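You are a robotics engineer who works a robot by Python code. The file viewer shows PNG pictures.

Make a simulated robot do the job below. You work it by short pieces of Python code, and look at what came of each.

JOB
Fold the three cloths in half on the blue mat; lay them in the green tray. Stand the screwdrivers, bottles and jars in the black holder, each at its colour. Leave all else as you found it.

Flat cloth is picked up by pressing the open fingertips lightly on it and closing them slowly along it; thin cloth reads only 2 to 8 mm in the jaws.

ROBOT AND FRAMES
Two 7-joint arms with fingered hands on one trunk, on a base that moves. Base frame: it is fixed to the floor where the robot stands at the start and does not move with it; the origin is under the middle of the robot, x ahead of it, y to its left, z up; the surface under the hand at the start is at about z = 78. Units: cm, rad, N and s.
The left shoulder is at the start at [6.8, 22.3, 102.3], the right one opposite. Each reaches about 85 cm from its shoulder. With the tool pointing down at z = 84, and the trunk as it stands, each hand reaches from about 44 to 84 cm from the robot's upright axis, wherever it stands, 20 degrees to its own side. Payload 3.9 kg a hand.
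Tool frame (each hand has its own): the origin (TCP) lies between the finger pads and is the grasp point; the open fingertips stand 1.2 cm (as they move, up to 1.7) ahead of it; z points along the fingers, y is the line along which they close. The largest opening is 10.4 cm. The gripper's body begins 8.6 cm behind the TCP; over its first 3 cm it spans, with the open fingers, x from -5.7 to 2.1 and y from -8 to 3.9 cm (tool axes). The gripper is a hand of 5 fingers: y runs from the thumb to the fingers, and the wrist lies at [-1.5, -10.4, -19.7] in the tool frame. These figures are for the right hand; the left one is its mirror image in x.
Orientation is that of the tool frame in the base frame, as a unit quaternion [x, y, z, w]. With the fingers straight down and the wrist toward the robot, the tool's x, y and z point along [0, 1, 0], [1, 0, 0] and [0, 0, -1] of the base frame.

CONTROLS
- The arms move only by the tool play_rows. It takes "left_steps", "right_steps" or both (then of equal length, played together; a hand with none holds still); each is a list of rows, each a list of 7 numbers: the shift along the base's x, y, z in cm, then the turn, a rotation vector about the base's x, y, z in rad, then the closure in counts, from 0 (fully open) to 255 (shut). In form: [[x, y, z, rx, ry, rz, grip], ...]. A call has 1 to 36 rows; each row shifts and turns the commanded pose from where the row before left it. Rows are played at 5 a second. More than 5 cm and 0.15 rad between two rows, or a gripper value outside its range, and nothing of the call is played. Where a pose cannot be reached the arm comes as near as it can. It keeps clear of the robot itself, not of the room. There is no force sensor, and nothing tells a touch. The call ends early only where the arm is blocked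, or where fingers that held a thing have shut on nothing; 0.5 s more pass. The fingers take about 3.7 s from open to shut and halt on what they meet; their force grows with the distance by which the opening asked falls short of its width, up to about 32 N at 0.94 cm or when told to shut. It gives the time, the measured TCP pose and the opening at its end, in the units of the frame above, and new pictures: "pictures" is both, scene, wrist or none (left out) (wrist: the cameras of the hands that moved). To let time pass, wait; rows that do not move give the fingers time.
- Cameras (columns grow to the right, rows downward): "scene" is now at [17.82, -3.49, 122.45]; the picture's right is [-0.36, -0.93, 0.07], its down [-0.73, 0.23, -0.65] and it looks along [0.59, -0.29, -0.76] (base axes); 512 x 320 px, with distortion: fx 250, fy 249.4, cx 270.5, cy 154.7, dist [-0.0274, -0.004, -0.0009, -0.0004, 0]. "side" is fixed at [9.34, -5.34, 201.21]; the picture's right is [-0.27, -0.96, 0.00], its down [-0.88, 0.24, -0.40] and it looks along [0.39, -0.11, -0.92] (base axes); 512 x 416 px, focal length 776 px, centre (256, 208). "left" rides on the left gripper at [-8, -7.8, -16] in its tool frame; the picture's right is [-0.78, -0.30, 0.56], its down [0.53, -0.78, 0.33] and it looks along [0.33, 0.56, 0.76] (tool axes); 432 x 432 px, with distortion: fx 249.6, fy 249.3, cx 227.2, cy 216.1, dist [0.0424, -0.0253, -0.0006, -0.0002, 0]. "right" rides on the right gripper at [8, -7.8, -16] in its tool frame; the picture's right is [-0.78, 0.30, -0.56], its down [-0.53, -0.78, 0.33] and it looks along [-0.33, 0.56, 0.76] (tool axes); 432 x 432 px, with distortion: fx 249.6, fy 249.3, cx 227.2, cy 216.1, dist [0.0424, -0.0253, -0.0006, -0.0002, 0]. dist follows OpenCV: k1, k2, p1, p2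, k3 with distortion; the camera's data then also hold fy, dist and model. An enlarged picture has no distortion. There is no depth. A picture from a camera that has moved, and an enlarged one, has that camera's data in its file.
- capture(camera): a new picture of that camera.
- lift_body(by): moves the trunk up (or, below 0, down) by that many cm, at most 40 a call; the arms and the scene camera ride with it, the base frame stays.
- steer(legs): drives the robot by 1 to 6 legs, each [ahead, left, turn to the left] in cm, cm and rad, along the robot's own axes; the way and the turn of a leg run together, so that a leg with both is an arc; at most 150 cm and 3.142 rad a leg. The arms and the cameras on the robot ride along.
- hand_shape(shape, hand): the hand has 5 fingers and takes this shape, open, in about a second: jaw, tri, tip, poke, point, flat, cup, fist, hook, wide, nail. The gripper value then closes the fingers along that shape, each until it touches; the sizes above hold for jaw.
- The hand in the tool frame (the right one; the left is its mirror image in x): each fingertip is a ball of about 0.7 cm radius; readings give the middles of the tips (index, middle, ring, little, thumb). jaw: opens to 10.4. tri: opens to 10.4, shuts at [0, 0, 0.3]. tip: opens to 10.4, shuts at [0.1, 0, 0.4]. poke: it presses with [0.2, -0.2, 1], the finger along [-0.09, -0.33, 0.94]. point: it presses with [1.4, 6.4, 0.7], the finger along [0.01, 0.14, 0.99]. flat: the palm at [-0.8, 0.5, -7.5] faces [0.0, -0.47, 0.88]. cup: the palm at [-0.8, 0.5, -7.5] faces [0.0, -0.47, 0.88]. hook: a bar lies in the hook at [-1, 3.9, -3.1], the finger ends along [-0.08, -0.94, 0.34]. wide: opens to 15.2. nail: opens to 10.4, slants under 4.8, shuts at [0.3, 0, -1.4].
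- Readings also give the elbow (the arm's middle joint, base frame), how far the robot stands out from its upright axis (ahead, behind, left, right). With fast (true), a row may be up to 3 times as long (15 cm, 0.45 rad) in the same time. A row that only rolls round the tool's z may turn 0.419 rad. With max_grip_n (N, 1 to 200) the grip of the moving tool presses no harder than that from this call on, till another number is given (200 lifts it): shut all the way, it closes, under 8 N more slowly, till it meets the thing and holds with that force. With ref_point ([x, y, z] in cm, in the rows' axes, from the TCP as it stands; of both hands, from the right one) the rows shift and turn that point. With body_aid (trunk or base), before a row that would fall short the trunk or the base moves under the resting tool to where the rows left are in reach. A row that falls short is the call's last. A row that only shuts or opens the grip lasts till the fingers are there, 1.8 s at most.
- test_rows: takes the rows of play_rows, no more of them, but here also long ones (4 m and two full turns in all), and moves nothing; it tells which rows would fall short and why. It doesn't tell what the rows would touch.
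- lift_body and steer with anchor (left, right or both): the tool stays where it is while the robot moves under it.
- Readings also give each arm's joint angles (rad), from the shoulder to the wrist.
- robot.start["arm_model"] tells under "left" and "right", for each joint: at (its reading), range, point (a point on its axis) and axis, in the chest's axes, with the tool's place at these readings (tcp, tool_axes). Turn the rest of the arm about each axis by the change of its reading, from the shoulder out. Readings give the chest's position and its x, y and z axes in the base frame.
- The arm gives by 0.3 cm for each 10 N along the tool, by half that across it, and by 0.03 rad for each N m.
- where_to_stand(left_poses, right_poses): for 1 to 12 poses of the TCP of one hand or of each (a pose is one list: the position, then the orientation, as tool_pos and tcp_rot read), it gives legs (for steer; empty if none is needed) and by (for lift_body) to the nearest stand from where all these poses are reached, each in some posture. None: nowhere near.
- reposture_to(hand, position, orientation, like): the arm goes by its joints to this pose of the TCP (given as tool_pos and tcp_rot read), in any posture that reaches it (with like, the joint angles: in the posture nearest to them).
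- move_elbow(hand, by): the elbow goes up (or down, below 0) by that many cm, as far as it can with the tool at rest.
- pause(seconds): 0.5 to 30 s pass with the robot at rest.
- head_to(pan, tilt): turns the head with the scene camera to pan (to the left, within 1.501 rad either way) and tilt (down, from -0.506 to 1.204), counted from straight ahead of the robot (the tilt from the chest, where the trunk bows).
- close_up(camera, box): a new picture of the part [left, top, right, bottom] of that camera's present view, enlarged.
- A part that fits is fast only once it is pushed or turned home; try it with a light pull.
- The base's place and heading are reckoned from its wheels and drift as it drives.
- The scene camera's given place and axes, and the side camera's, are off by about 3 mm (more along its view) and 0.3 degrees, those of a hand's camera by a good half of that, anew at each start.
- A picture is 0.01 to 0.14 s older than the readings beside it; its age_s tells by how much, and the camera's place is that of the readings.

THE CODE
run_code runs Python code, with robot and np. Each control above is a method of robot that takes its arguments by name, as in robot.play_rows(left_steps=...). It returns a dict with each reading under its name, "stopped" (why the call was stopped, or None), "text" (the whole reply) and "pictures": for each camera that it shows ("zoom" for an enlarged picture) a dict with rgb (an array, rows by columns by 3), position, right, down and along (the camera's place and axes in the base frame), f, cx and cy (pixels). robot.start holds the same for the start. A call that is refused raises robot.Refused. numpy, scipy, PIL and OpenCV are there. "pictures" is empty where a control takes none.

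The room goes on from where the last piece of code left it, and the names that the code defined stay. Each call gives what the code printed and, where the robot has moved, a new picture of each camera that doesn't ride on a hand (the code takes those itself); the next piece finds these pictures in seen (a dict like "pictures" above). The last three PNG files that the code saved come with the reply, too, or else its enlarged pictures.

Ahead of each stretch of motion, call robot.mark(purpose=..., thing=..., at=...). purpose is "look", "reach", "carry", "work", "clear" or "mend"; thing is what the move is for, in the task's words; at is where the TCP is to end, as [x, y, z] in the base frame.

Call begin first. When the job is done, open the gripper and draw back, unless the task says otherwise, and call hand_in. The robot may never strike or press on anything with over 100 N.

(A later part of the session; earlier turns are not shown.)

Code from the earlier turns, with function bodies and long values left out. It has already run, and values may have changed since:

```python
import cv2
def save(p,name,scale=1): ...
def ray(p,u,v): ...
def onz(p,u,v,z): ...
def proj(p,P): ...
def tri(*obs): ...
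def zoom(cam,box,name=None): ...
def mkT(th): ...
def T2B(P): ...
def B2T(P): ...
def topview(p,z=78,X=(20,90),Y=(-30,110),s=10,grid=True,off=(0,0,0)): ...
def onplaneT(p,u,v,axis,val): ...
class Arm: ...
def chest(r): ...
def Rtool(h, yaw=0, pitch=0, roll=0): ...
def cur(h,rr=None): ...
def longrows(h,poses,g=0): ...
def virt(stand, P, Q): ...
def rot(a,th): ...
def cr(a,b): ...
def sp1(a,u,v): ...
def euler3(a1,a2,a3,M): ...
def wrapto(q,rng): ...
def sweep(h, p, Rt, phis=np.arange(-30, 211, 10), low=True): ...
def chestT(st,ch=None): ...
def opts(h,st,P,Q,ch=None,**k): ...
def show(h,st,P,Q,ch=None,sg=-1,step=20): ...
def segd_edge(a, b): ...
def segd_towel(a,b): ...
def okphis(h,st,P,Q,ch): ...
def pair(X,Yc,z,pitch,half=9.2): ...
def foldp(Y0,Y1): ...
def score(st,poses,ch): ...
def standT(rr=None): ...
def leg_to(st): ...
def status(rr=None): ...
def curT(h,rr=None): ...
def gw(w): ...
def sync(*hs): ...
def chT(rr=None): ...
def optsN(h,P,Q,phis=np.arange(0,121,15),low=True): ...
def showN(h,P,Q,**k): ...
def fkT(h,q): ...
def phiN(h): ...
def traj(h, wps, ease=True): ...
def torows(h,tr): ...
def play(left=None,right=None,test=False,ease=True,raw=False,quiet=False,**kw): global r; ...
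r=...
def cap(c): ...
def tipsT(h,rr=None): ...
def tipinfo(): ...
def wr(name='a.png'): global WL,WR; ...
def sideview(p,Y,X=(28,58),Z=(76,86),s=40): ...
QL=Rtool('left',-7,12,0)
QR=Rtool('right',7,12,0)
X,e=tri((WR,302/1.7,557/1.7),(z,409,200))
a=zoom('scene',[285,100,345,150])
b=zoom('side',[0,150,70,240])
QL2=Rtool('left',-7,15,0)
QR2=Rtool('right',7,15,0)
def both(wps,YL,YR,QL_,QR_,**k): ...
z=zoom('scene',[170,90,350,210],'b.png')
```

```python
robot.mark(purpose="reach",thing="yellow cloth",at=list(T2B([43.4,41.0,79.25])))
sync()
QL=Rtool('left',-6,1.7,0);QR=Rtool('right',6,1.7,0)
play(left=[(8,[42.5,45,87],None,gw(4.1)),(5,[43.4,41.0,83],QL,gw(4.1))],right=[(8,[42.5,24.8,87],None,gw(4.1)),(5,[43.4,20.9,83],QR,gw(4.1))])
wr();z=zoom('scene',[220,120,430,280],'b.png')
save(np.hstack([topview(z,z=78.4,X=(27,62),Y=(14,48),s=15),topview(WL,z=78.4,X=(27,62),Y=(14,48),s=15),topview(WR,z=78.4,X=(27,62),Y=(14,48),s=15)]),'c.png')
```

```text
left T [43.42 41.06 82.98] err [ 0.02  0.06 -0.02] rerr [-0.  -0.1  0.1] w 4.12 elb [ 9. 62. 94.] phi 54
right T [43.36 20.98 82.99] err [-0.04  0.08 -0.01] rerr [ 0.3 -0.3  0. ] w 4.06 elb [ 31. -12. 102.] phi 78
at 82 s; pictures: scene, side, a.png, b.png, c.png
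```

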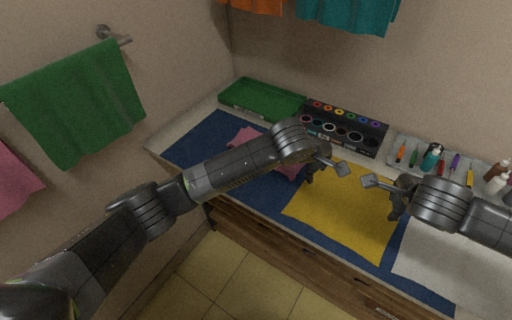

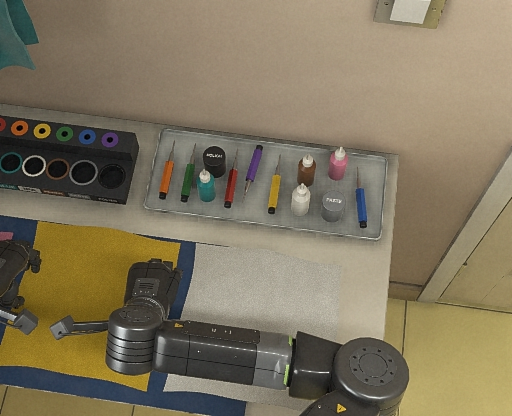

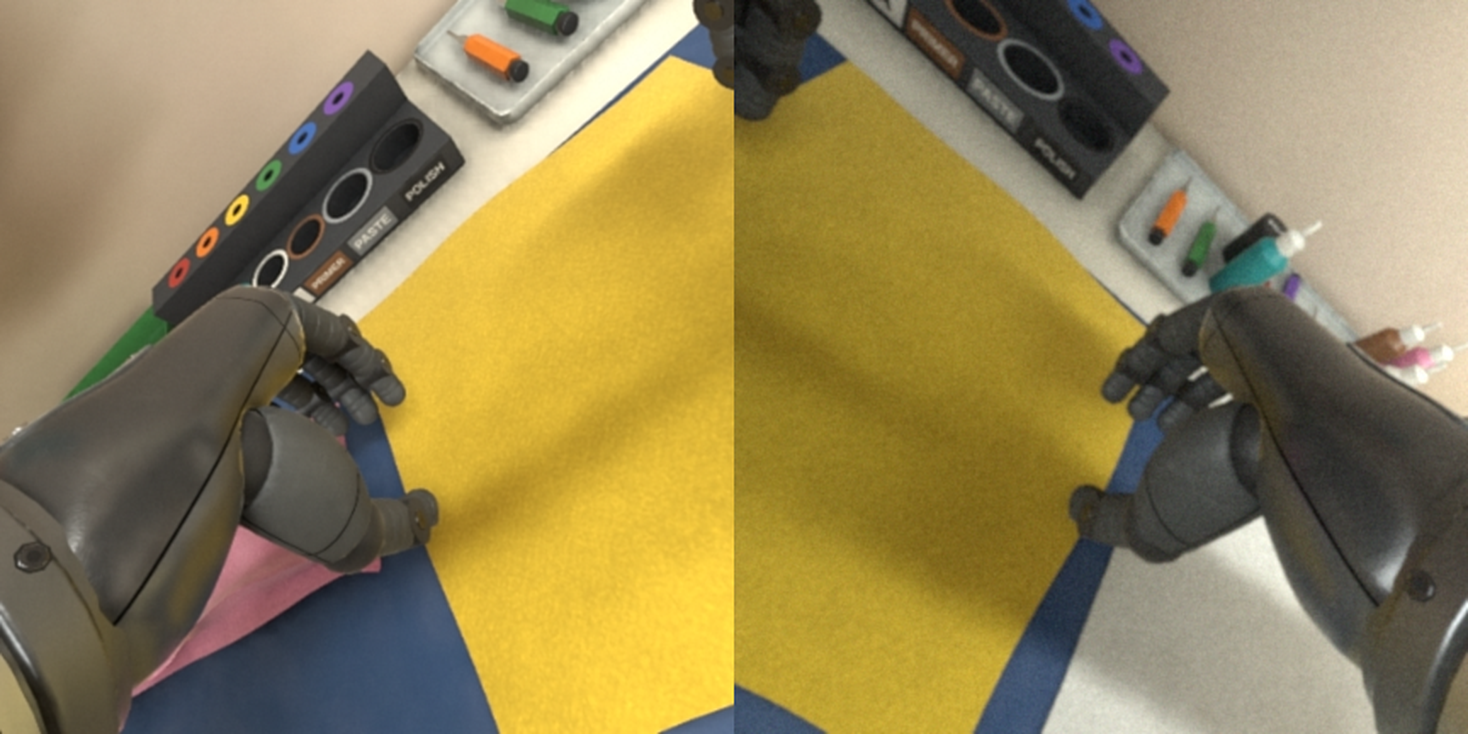

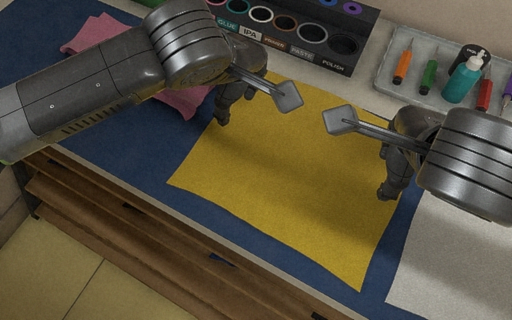

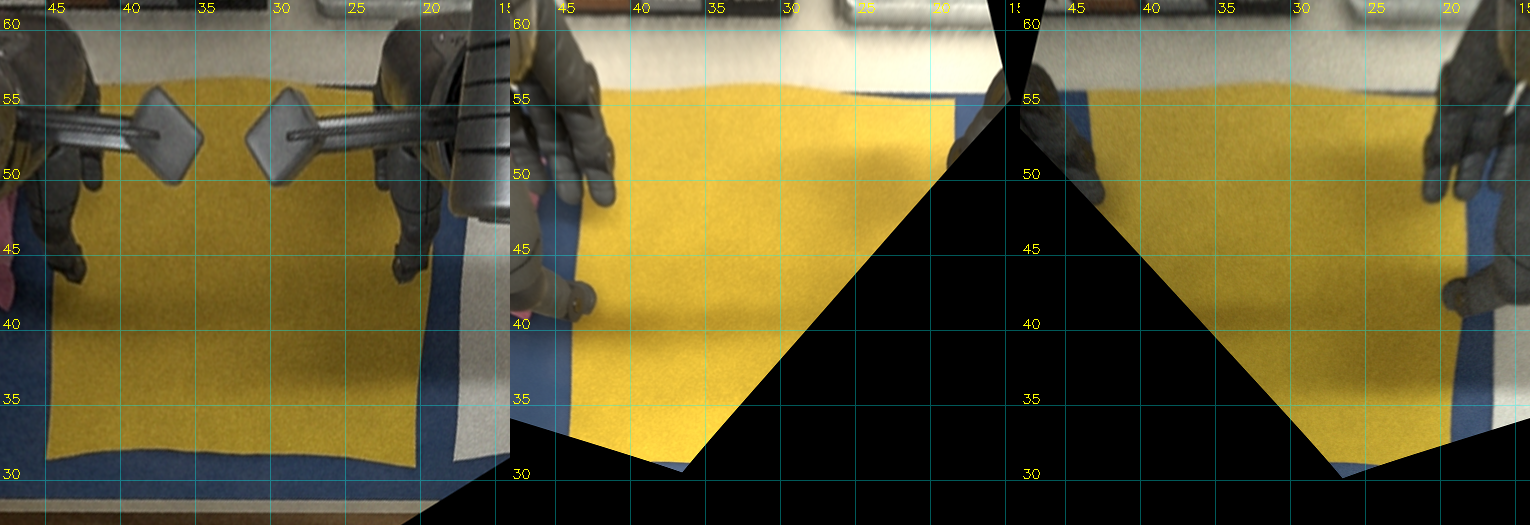

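```python
def pinch(PL,PR,yl,yr,p0=1.7,p1=3.3,n=4,force=24):
    L=lambda p:Rtool('left',yl,p,0);Rr=lambda p:Rtool('right',yr,p,0)
    kw=lambda f:{k:f(P,F) for k,P,F in(('left',PL,L),('right',PR,Rr)) if P is not None}
    play(**kw(lambda P,F:[(n,np.array(P)+[0,0,1.0],F(p0),None),(2,P,F(p0),None)]));tipinfo()
    play(**kw(lambda P,F:[(1,None,None,255),(6,P,F(p1),255),(3,None,None,255)]),ease=False,max_grip_n=force);tipinfo()
    if r['stopped']:
        sync()
robot.mark(purpose="work",thing="yellow cloth",at=list(T2B([43.3,40.9,79.25])))
pinch([43.3,40.9,79.25],[42.8,21.1,79.22],-7,7,n=3)
play(left=[(5,[43.9,40.9,82.7],None,255)],right=[(5,[43.6,21.1,82.7],None,255)]);tipinfo()
wr();z=zoom('scene',[220,120,430,280],'b.png')
```

```text
left T [43.26 40.92 79.58] err [-0.04  0.02  0.33] rerr [0.  0.1 0.1] w 4.16 elb [ 8. 61. 93.] phi 52
right T [42.72 21.17 79.59] err [-0.08  0.07  0.37] rerr [ 0.5 -0.1 -0.3] w 4.12 elb [ 30. -12. 100.] phi 78
left [[-0.57, 2.69, 0.38], [1.11, 2.79, 0.46], [2.85, 2.82, -0.07], [0.02, -2.85, 0.2]] zb [78.57 78.5  79.03 80.13 78.6 ]
right [[0.63, 2.82, 0.36], [-1.13, 2.7, 0.46], [-2.81, 2.83, -0.11], [0.0, -2.72, 0.26]] zb [78.63 78.51 79.07 80.16 78.54]
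STOPPED stopped in row 3 (right hand): the held thing left the tool; the commanded pose is now the measured one
left T [43.42 40.91 79.69] err [0.12 0.01 0.44] rerr [ 0.1  0.8 -0. ] w 0.0 elb [ 8. 61. 93.] phi 52
right T [42.81 21.04 79.45] err [ 0.01 -0.06  0.23] rerr [ 0.   1.5 -0.3] w 0.0 elb [ 30. -12. 100.] phi 78
left [[-0.56, -0.02, 0.29], [1.14, -0.2, 0.33], [2.76, 0.01, -0.01], [0.1, -0.59, 0.14]] zb [78.7  78.65 79.   80.19 78.82]
right [[0.72, -0.02, 0.3], [-0.75, -0.22, 0.34], [-2.81, 0.03, 0.15], [-0.06, -0.49, 0.0]] zb [78.45 78.4  78.59 79.95 78.73]
left T [43.95 40.96 82.64] err [ 0.05  0.06 -0.06] rerr [0. 0. 0.] w 0.0 elb [ 9. 61. 94.] phi 52
right T [43.63 21.15 82.65] err [ 0.03  0.05 -0.05] rerr [ 0.1 -0.1  0.2] w 0.2 elb [ 31. -12. 101.] phi 78
left [[-0.56, -0.02, 0.29], [0.89, -0.23, 0.23], [2.76, 0.01, -0.01], [0.1, -0.59, 0.14]] zb [81.65 81.7  81.95 83.14 81.77]
right [[0.63, -0.05, 0.23], [-1.22, 0.4, 0.36], [-2.76, 0.45, 0.11], [-0.21, -1.1, 0.04]] zb [81.72 81.6  81.84 83.15 81.87]
at 89 s; pictures: scene, side, a.png, b.png
```

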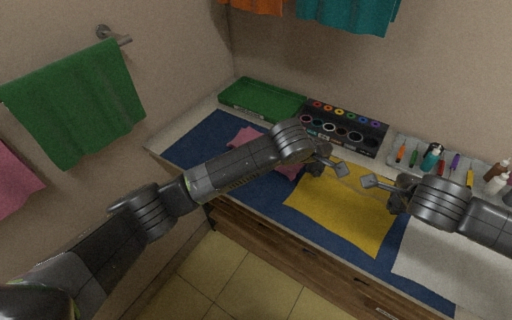

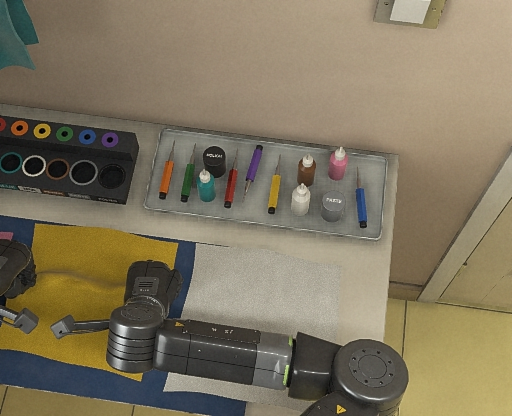

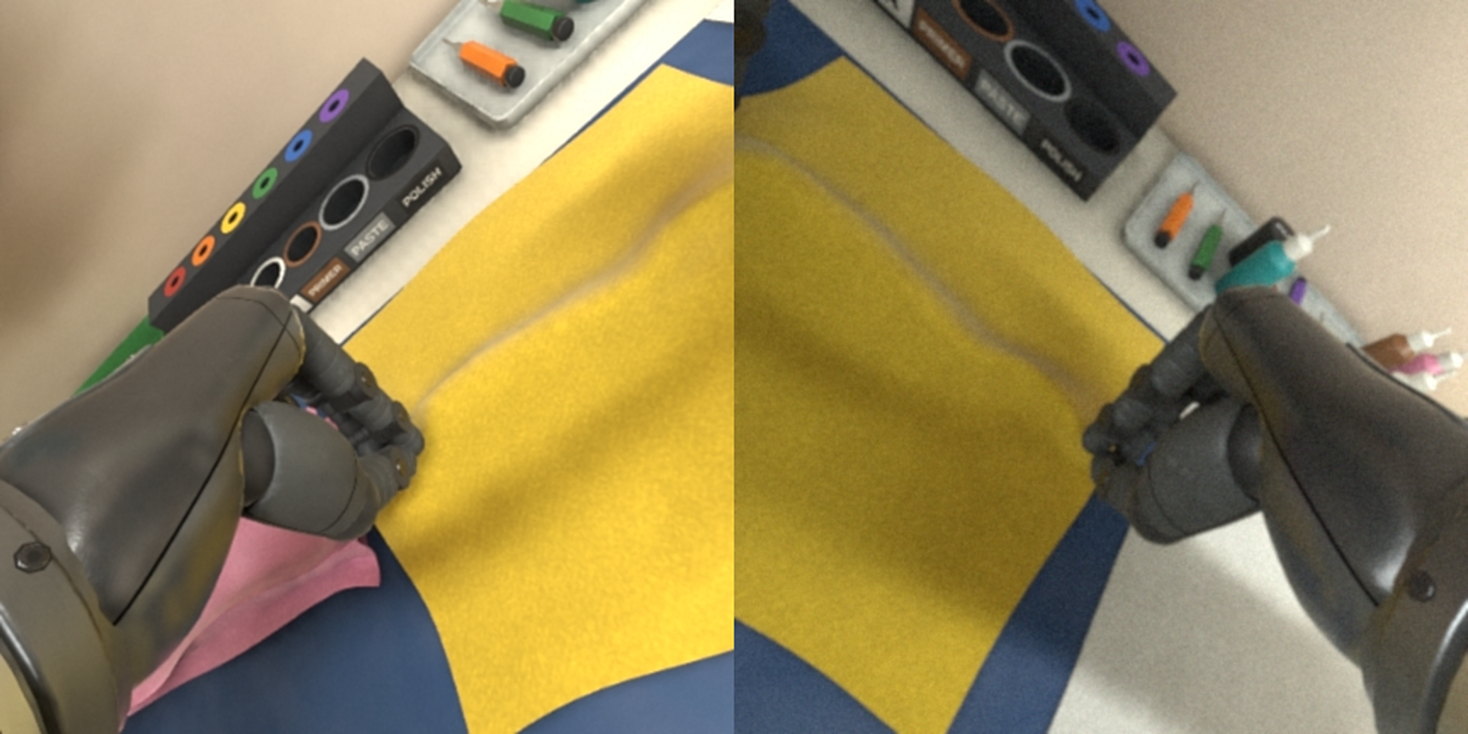

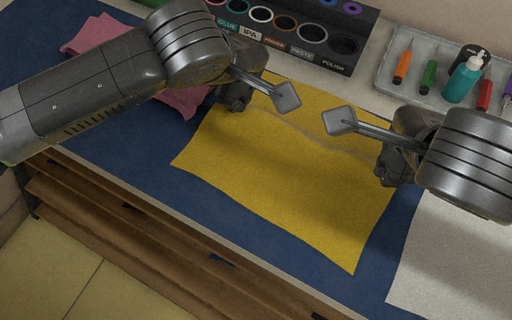

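```python
a=zoom('left',[170,190,320,340]);b=zoom('right',[150,190,300,340]);save(np.hstack([a['rgb'],b['rgb']]),'a.png',1.7)
a=zoom('scene',[285,145,345,195]);b=zoom('scene',[365,180,425,230]);save(np.hstack([a['rgb'],b['rgb']]),'b.png',1.4)
save(np.hstack([topview(z,z=78.4,X=(27,62),Y=(14,48),s=15),topview(WL,z=78.4,X=(27,62),Y=(14,48),s=15),topview(WR,z=78.4,X=(27,62),Y=(14,48),s=15)]),'c.png')
```

```text
at 89 s; pictures: a.png, b.png, c.png
```

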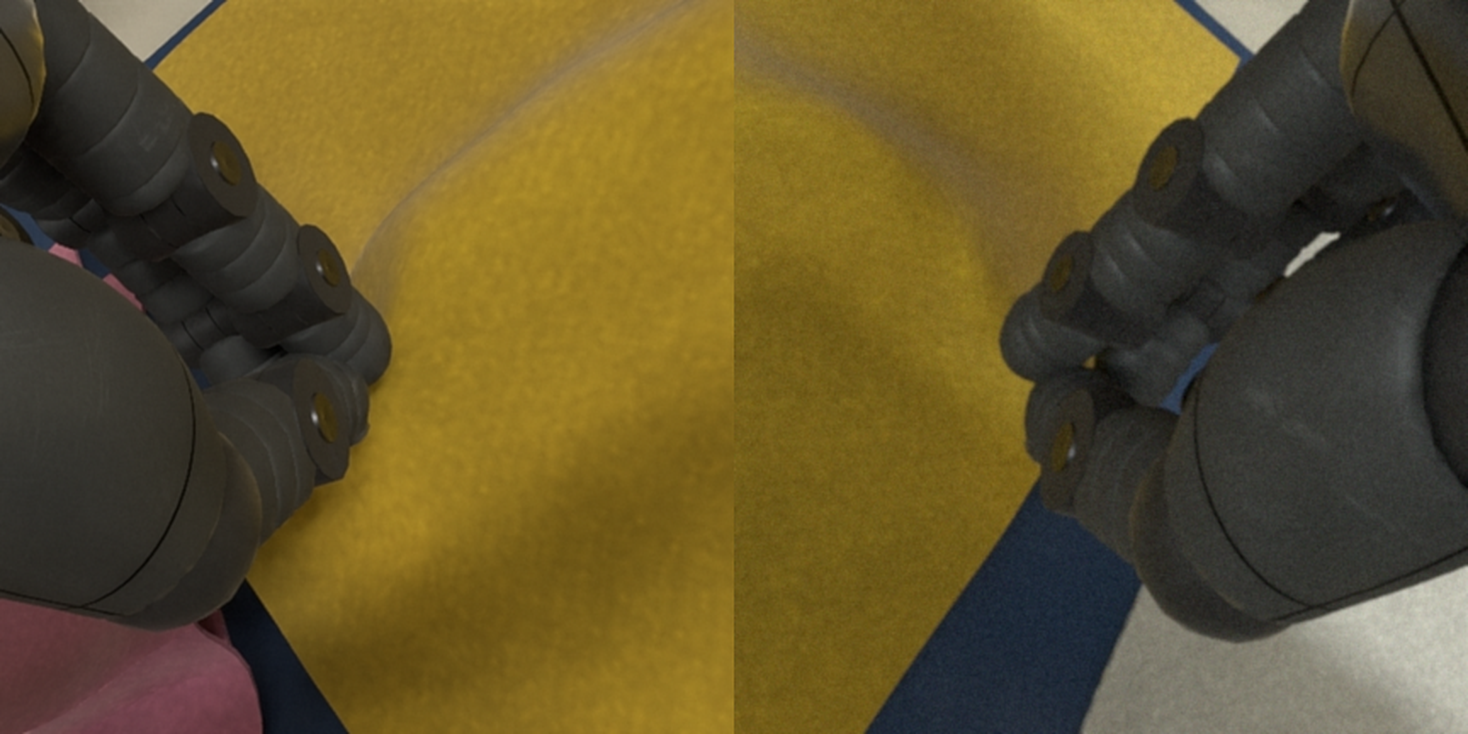

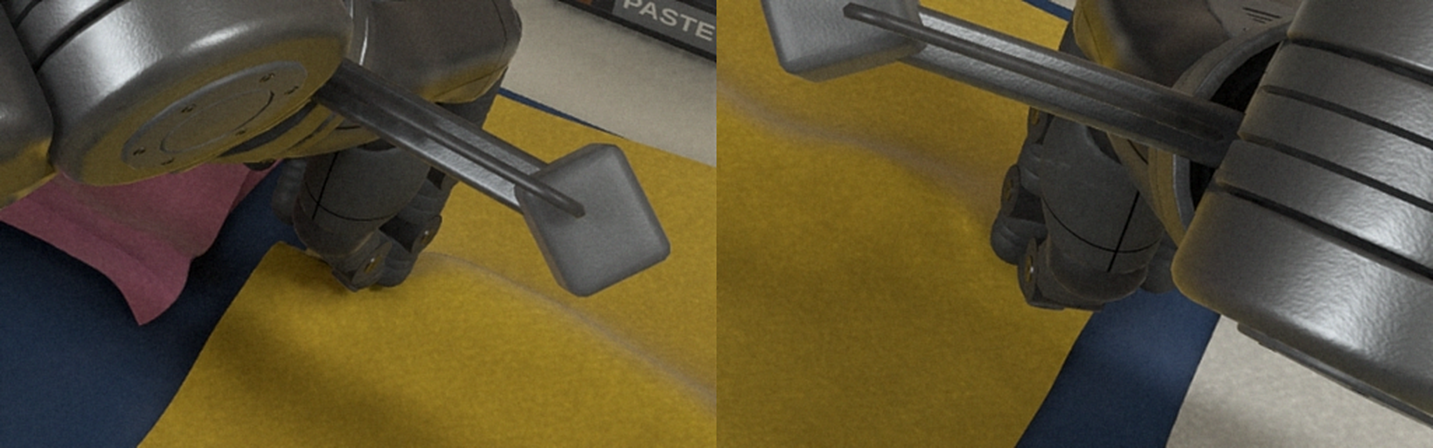

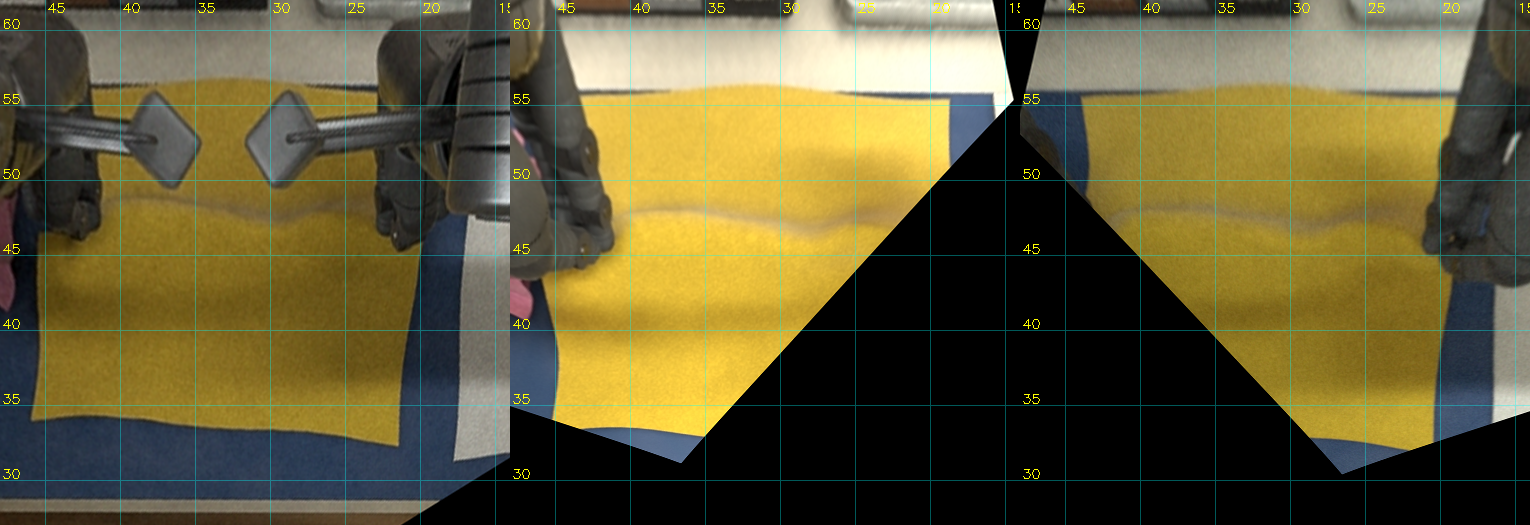

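```python
def tipinfo():
    for h in('left','right'): print(h,np.array(r[h+'_fingertips'])[[0,1,4]].tolist(),'zb',(tipsT(h)[:,2]-[.7,.7,.7,.7,.8])[[0,1,4]])
def pinch(PL,PR,yl,yr,p=0.3,n=4,force=24,w=None):
    L=Rtool('left',yl,p,0);Rr=Rtool('right',yr,p,0);g=None if w is None else gw(w)
    kw=lambda f:{k:f(P,F) for k,P,F in(('left',PL,L),('right',PR,Rr)) if P is not None}
    play(**kw(lambda P,F:[(n,np.array(P)+[0,0,1.2],F,g),(2,P,F,None)]));tipinfo()
    play(**kw(lambda P,F:[(1,None,None,255),(2,None,None,255)]),ease=False,max_grip_n=force);tipinfo()
    if r['stopped']: sync()
robot.mark(purpose="mend",thing="yellow cloth",at=list(T2B([43.7,21.9,79.25])))
sync('right')
play(right=[(7,[43.7,21.8,82.2],Rtool('right',7,0.3,0),gw(4.8))])
pinch(None,[43.7,21.9,79.22],-7,7,n=3)
a=zoom('right',[150,190,300,340])
play(right=[(5,[43.9,21.9,82.7],Rtool('right',9,0.3,0),255)]);tipinfo()
b=zoom('right',[150,190,300,340]);save(np.hstack([a['rgb'],b['rgb']]),'c.png',1.5)
wr();z=zoom('scene',[220,120,430,280],'b.png')
```

```text
right T [43.74 21.78 82.22] err [ 0.04 -0.02  0.02] rerr [-0.2 -0.  -0.2] w 4.55 elb [ 31. -11. 101.] phi 76
right T [43.78 21.89 79.53] err [ 0.08 -0.01  0.31] rerr [-0.2 -0.2 -0.2] w 4.69 elb [ 31. -11. 100.] phi 78
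left [[-0.56, -0.02, 0.29], [0.89, -0.23, 0.23], [0.1, -0.59, 0.14]] zb [81.62 81.67 81.64]
right [[0.61, 3.1, 0.42], [-1.09, 3.13, 0.38], [-0.09, -3.18, 0.26]] zb [78.43 78.48 78.45]
STOPPED stopped in row 3 (right hand): the held thing left the tool; the commanded pose is now the measured one
right T [43.9  21.91 79.63] err [0.2  0.01 0.41] rerr [ 0.  -0.3 -0.2] w 0.0 elb [ 31. -11. 100.] phi 76
left [[-0.56, -0.02, 0.29], [0.89, -0.23, 0.23], [0.1, -0.59, 0.14]] zb [81.61 81.66 81.63]
right [[0.65, -0.1, 0.38], [-1.2, 0.7, 0.42], [-0.11, -1.01, 0.38]] zb [78.55 78.52 78.44]
right T [43.79 21.87 82.47] err [-0.11 -0.03 -0.23] rerr [ 0.1 -0.1 -0.5] w 0.0 elb [ 31. -11. 101.] phi 76
left [[-0.56, -0.02, 0.29], [0.89, -0.23, 0.23], [0.1, -0.59, 0.14]] zb [81.62 81.67 81.64]
right [[0.63, 0.27, 0.42], [-1.06, 0.37, 0.42], [-0.21, -0.58, 0.22]] zb [81.35 81.35 81.45]
at 100 s; pictures: scene, side, c.png, a.png, b.png
```

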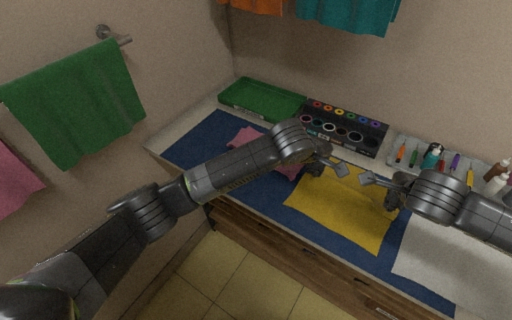

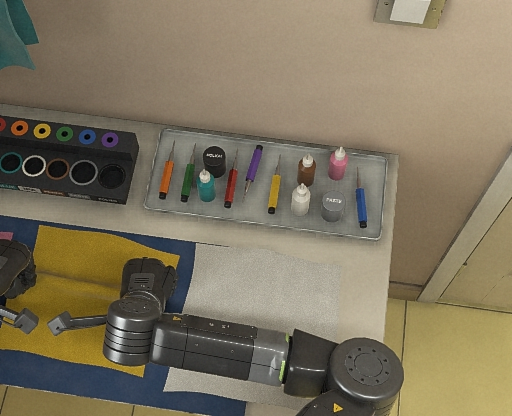

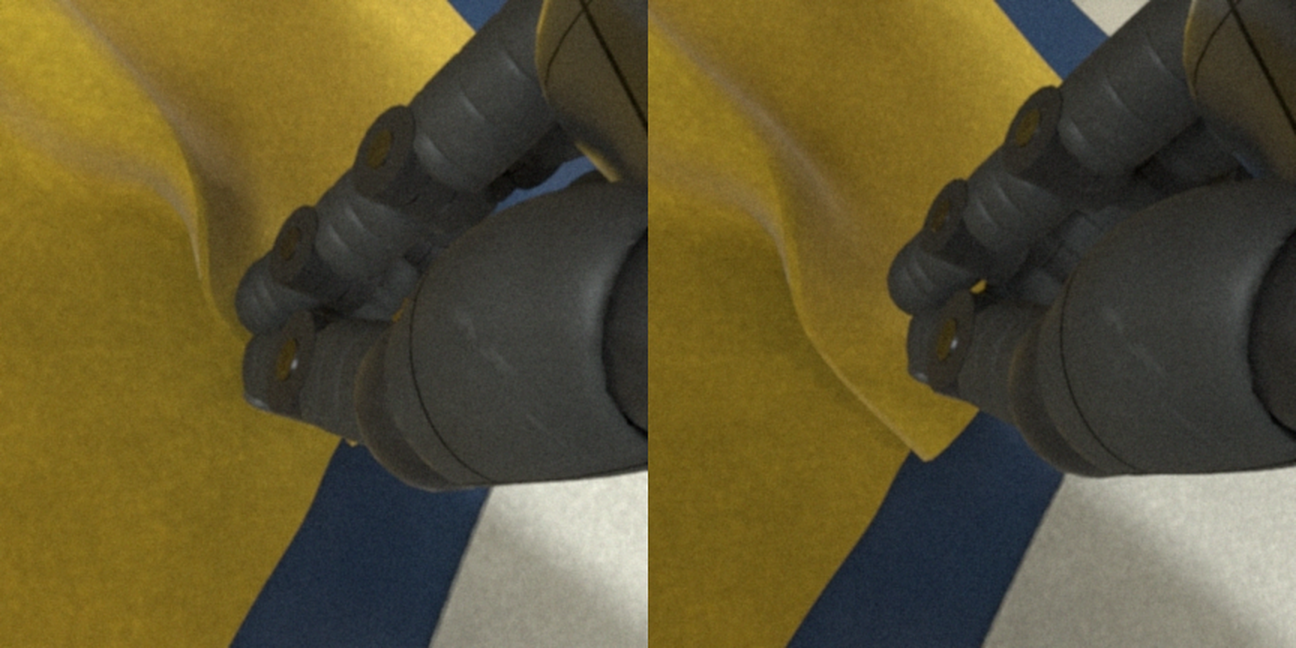

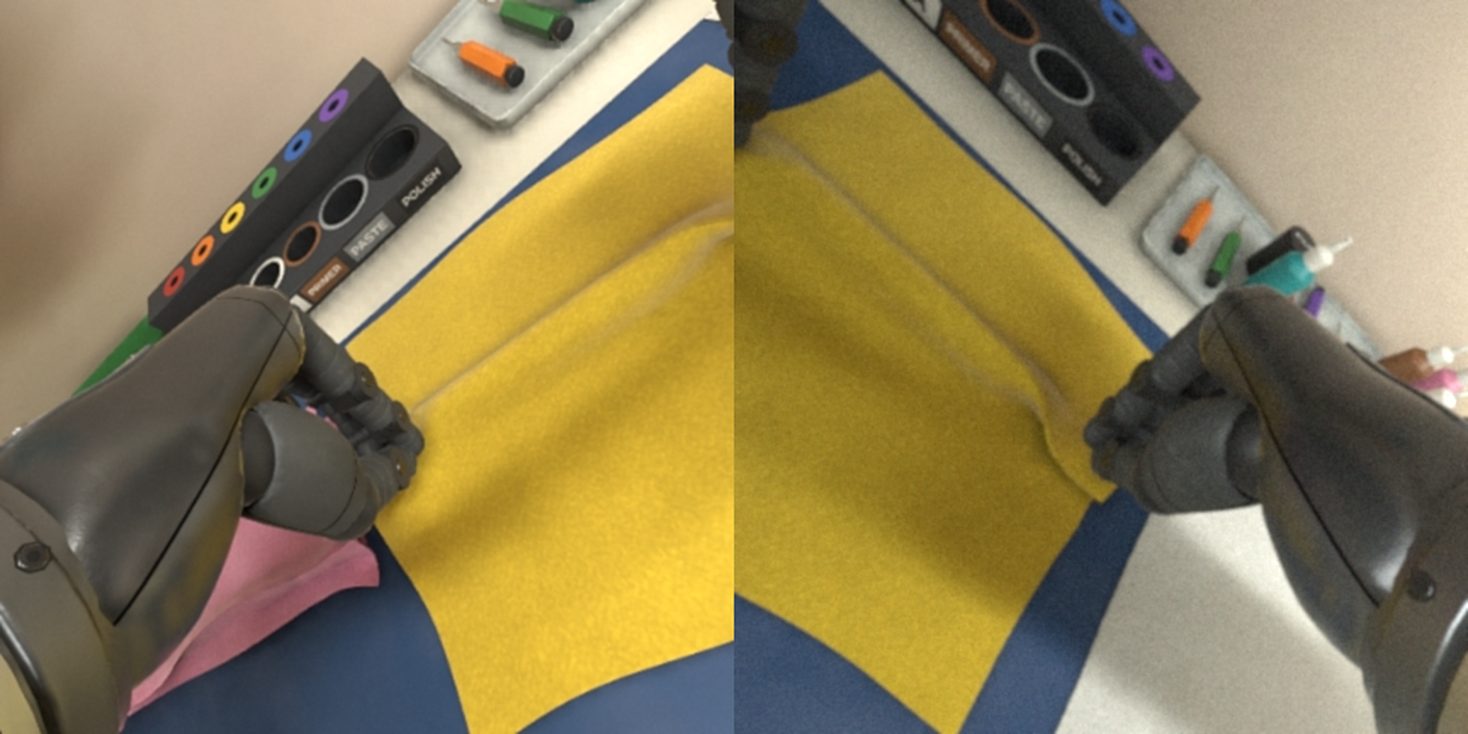

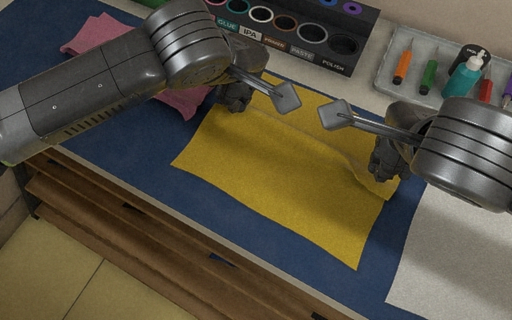

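```python
a=zoom('side',[0,230,100,330]);b=zoom('scene',[280,140,350,200]);save(np.hstack([a['rgb'],cv2.resize(b['rgb'],(666,416))]),'a.png',1.3)
a=zoom('right',[0,20,140,160]);b=zoom('right',[140,200,290,350]);save(np.hstack([a['rgb'],b['rgb']]),'b.png',1.6)
save(np.hstack([topview(z,z=78.45,X=(27,62),Y=(14,48),s=15),topview(WL,z=78.45,X=(27,62),Y=(14,48),s=15),topview(WR,z=78.45,X=(27,62),Y=(14,48),s=15)]),'c.png')
```

```text
at 104 s; pictures: a.png, b.png, c.png
```

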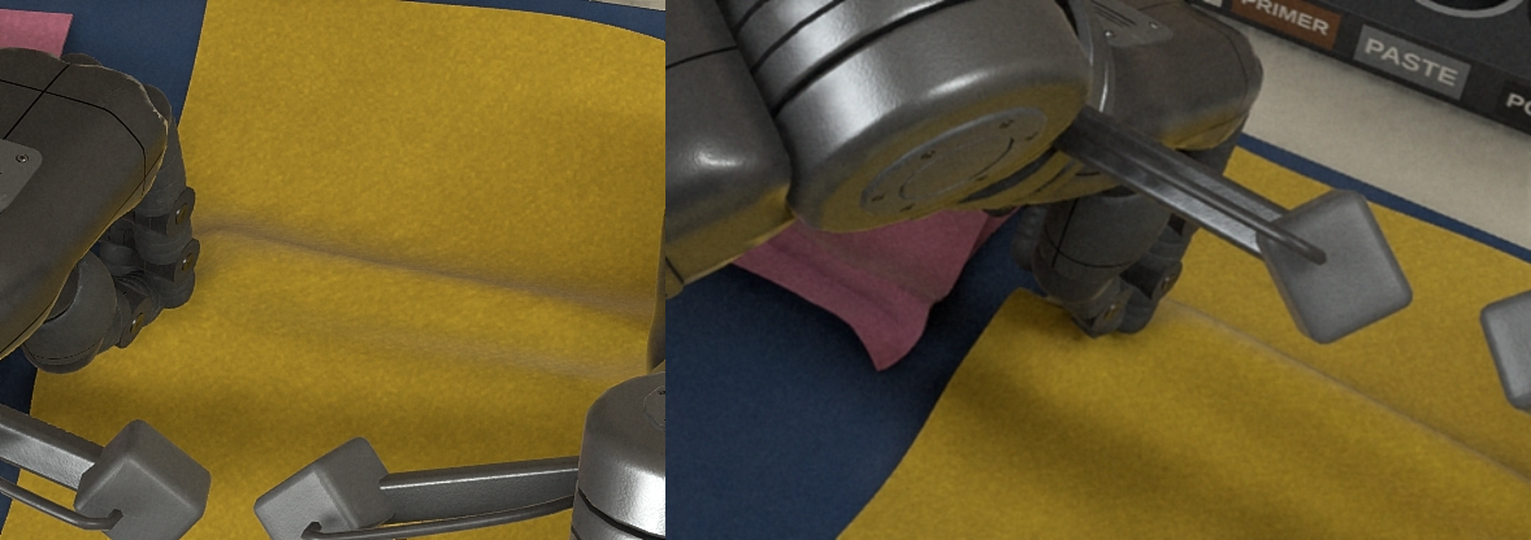

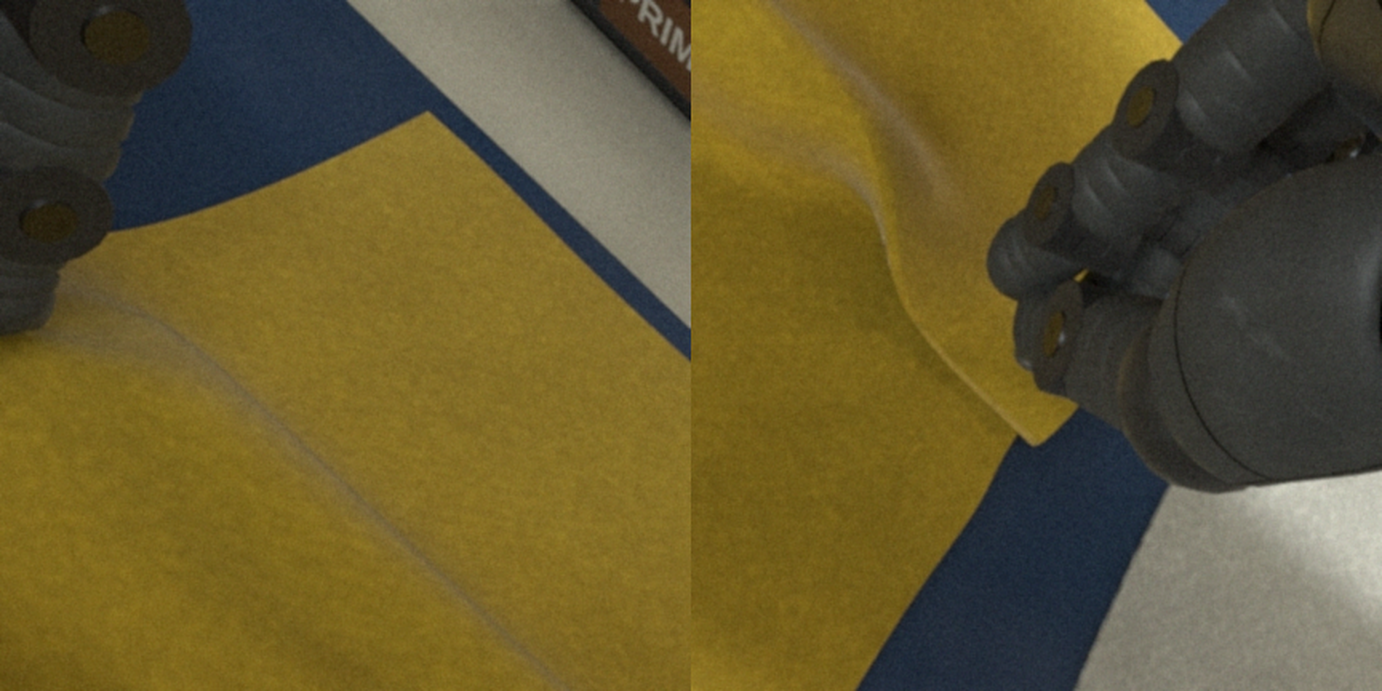

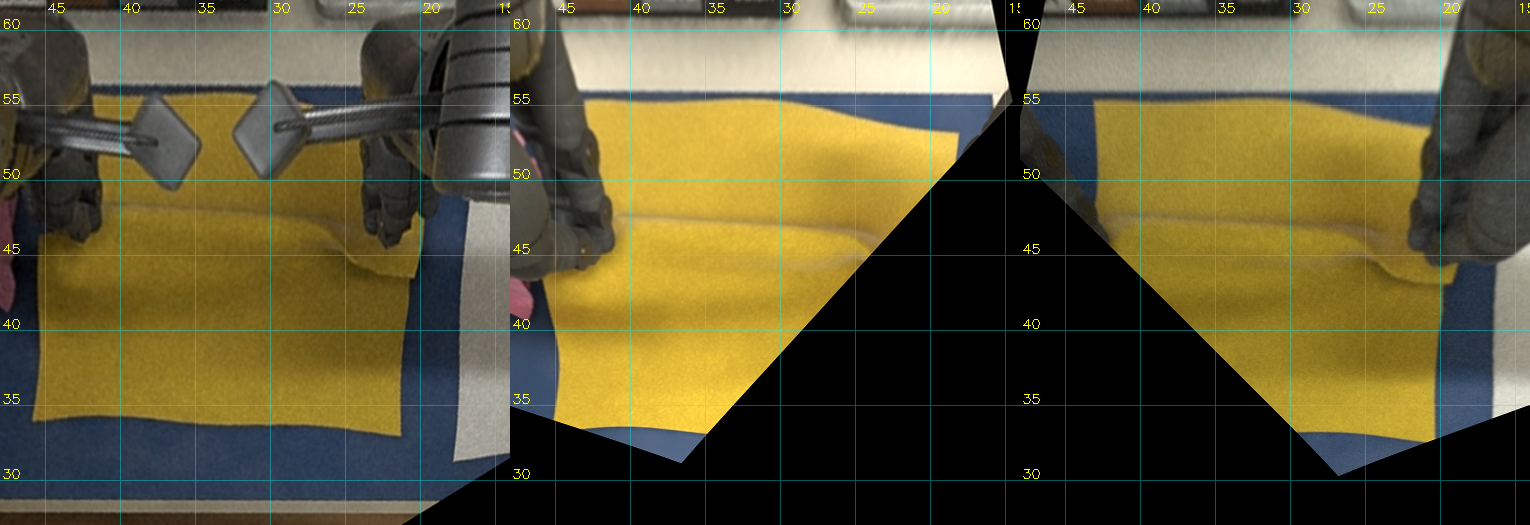

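```python
robot.mark(purpose="mend",thing="yellow cloth",at=list(T2B([44.9,22.0,79.25])))
sync('right')
Qd=Rtool('right',7,-9,0);QR=Rtool('right',7,0.6,0)
play(right=[(7,[45.3,21.8,81.6],Qd,gw(4.7)),(2,[45.5,21.8,79.93],Qd,None),(6,[49.9,21.9,79.93],Qd,None),(2,[49.7,21.9,81.5],Qd,None),(5,[44.9,22.1,81.6],QR,None)]);tipinfo()
wr();z=zoom('scene',[220,120,430,280],'b.png')
save(np.hstack([topview(z,z=78.45,X=(27,62),Y=(14,48),s=15),topview(WL,z=78.45,X=(27,62),Y=(14,48),s=15),topview(WR,z=78.45,X=(27,62),Y=(14,48),s=15)]),'c.png')
```

```text
right T [44.94 22.09 81.65] err [ 0.04 -0.01  0.05] rerr [-0.2 -0.   0.2] w 4.79 elb [ 31. -11. 100.] phi 76
left [[-0.56, -0.02, 0.29], [0.89, -0.23, 0.23], [0.1, -0.59, 0.14]] zb [81.62 81.67 81.64]
right [[0.58, 3.09, 0.38], [-0.97, 3.07, 0.43], [0.0, -3.1, 0.31]] zb [80.6  80.55 80.51]
at 110 s; pictures: scene, side, a.png, b.png, c.png
```

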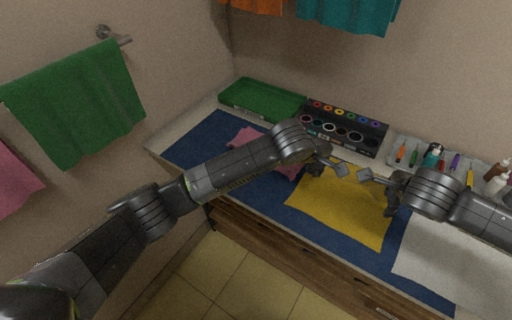

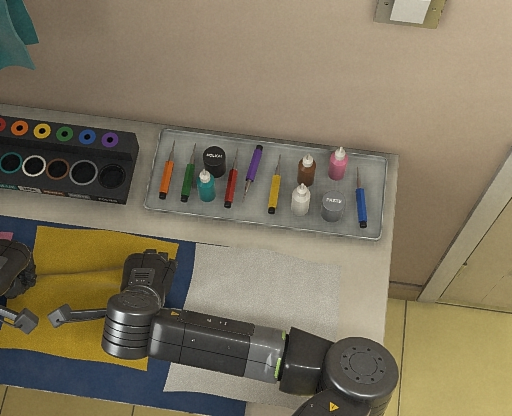

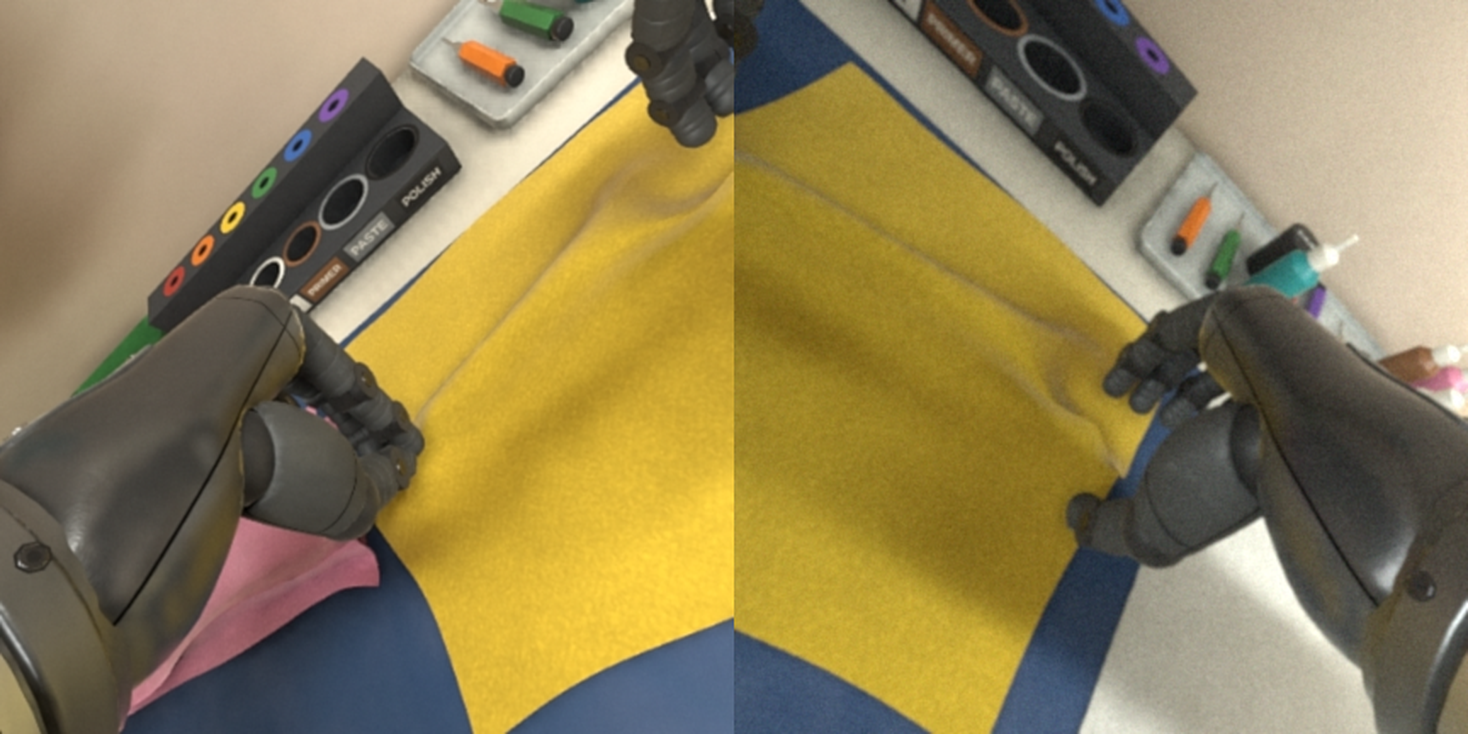

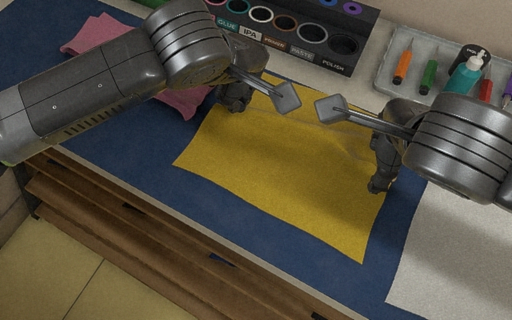

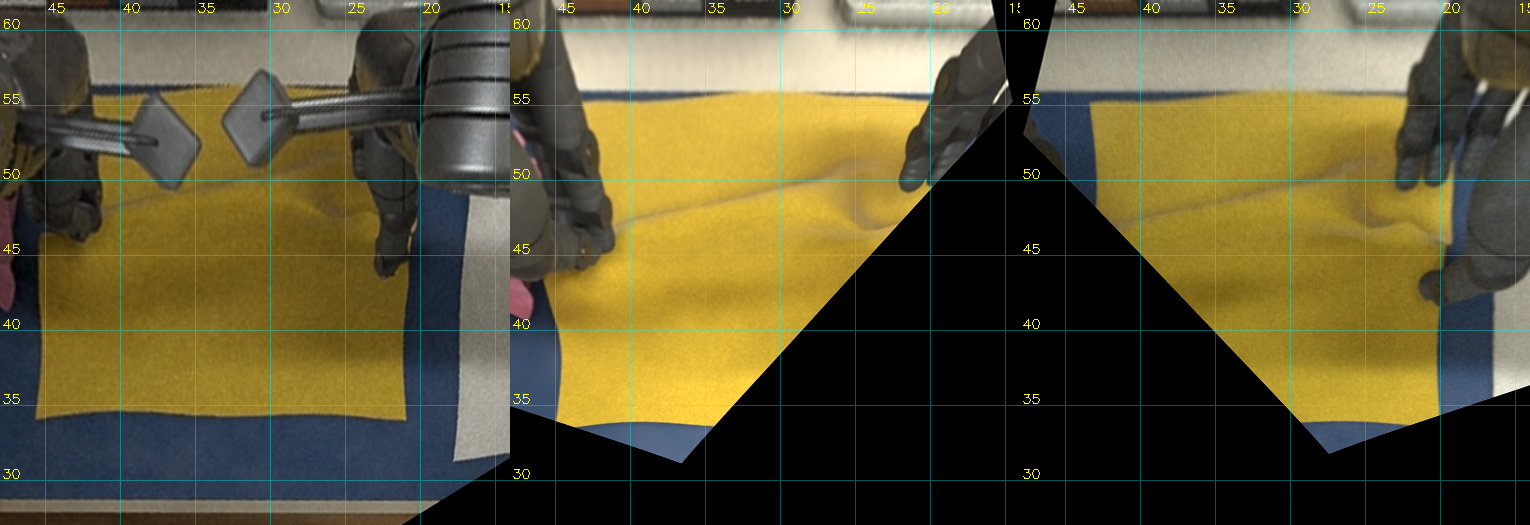

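```python
b=zoom('right',[160,200,280,320]);save(b,'a.png',2)
a=zoom('scene',[345,170,405,220]);save(a,'b.png',2)
save(np.vstack([sideview(b,19.3,X=(38,54),Z=(76,82),s=60),sideview(b,20,X=(38,54),Z=(76,82),s=60)]),'c.png')
```

```text
at 110 s; pictures: a.png, b.png, c.png
```

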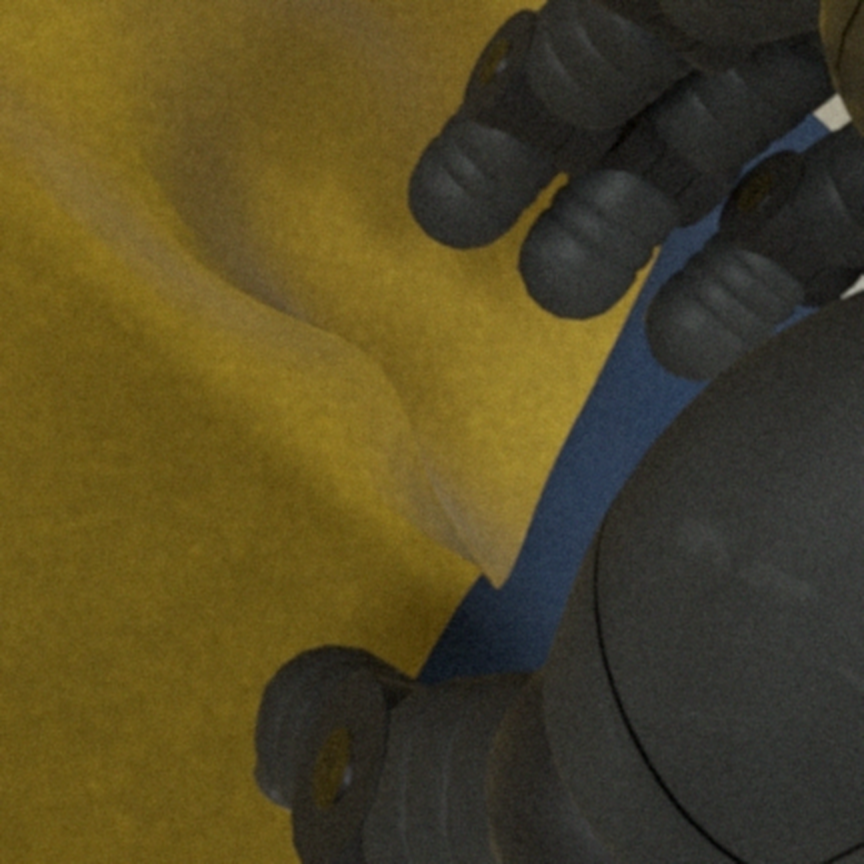

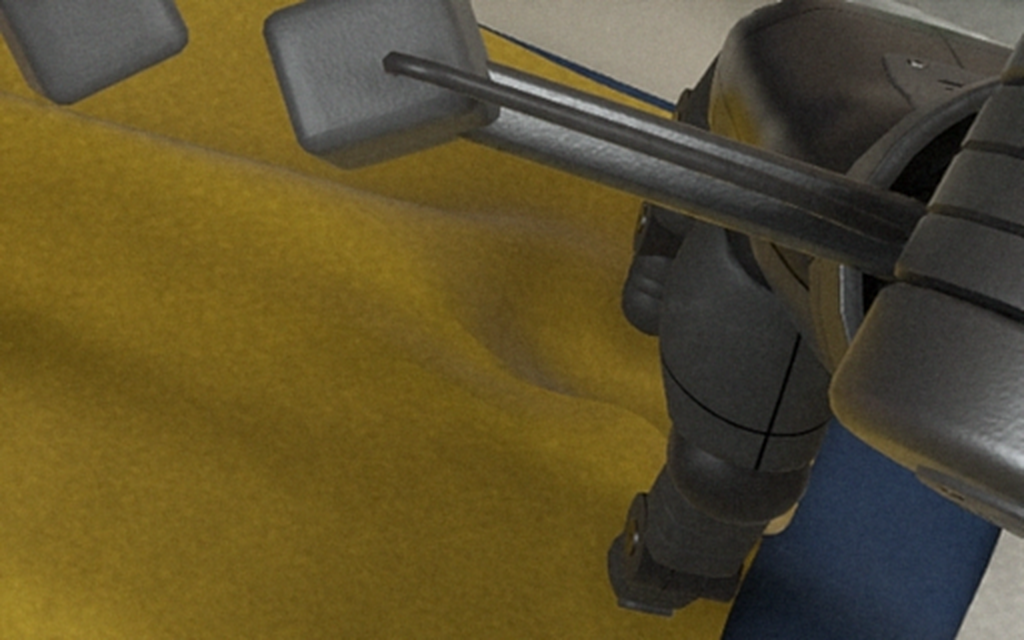

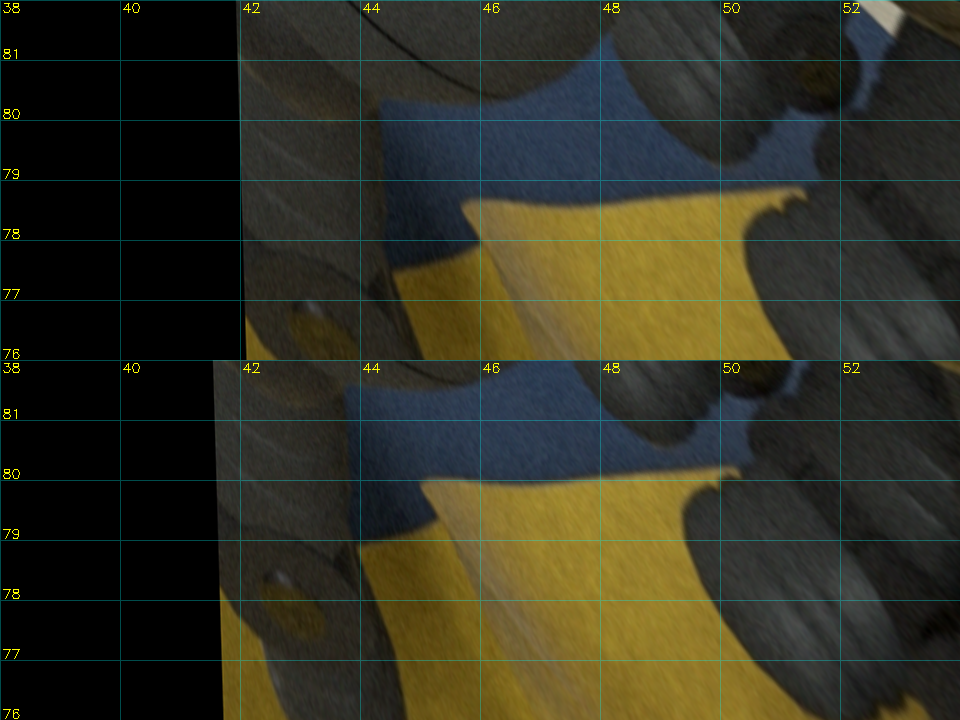

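```python
pinch(None,[46.3,22.4,79.3],-7,7,p=0.5,n=4,w=3.5)
a=zoom('right',[150,190,300,340])
play(right=[(5,[45.6,22.2,82.7],Rtool('right',9,0.3,0),255)]);tipinfo()
b=zoom('right',[150,190,300,340]);save(np.hstack([a['rgb'],b['rgb']]),'c.png',1.5)
wr();z=zoom('scene',[220,120,430,280],'b.png')
```

```text
right T [46.38 22.42 79.53] err [0.08 0.02 0.23] rerr [ 0.  -0.1  0.2] w 3.43 elb [ 31. -10. 100.] phi 76
left [[-0.56, -0.02, 0.29], [0.89, -0.23, 0.23], [0.1, -0.59, 0.14]] zb [81.64 81.69 81.66]
right [[0.55, 2.4, 0.46], [-1.06, 2.53, 0.38], [0.01, -2.36, 0.31]] zb [78.39 78.48 78.4 ]
right T [46.36 22.55 79.51] err [0.06 0.15 0.21] rerr [ 0.1 -0.1  0.2] w 0.0 elb [ 31. -10. 100.] phi 76
left [[-0.56, -0.02, 0.29], [0.89, -0.23, 0.23], [0.1, -0.59, 0.14]] zb [81.61 81.66 81.63]
right [[0.57, 0.02, 0.33], [-1.27, -0.02, 0.41], [-0.04, -1.26, 0.12]] zb [78.48 78.4  78.58]
right T [45.62 22.21 82.71] err [0.02 0.01 0.01] rerr [-0.4  0.2  0.2] w 0.0 elb [ 31. -11. 101.] phi 76
left [[-0.56, -0.02, 0.29], [0.89, -0.23, 0.23], [-0.03, -0.66, 0.09]] zb [81.61 81.66 81.68]
right [[0.73, -0.03, 0.35], [-1.27, -0.02, 0.41], [-0.03, -1.08, 0.24]] zb [81.66 81.61 81.67]
at 116 s; pictures: scene, side, c.png, a.png, b.png
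```

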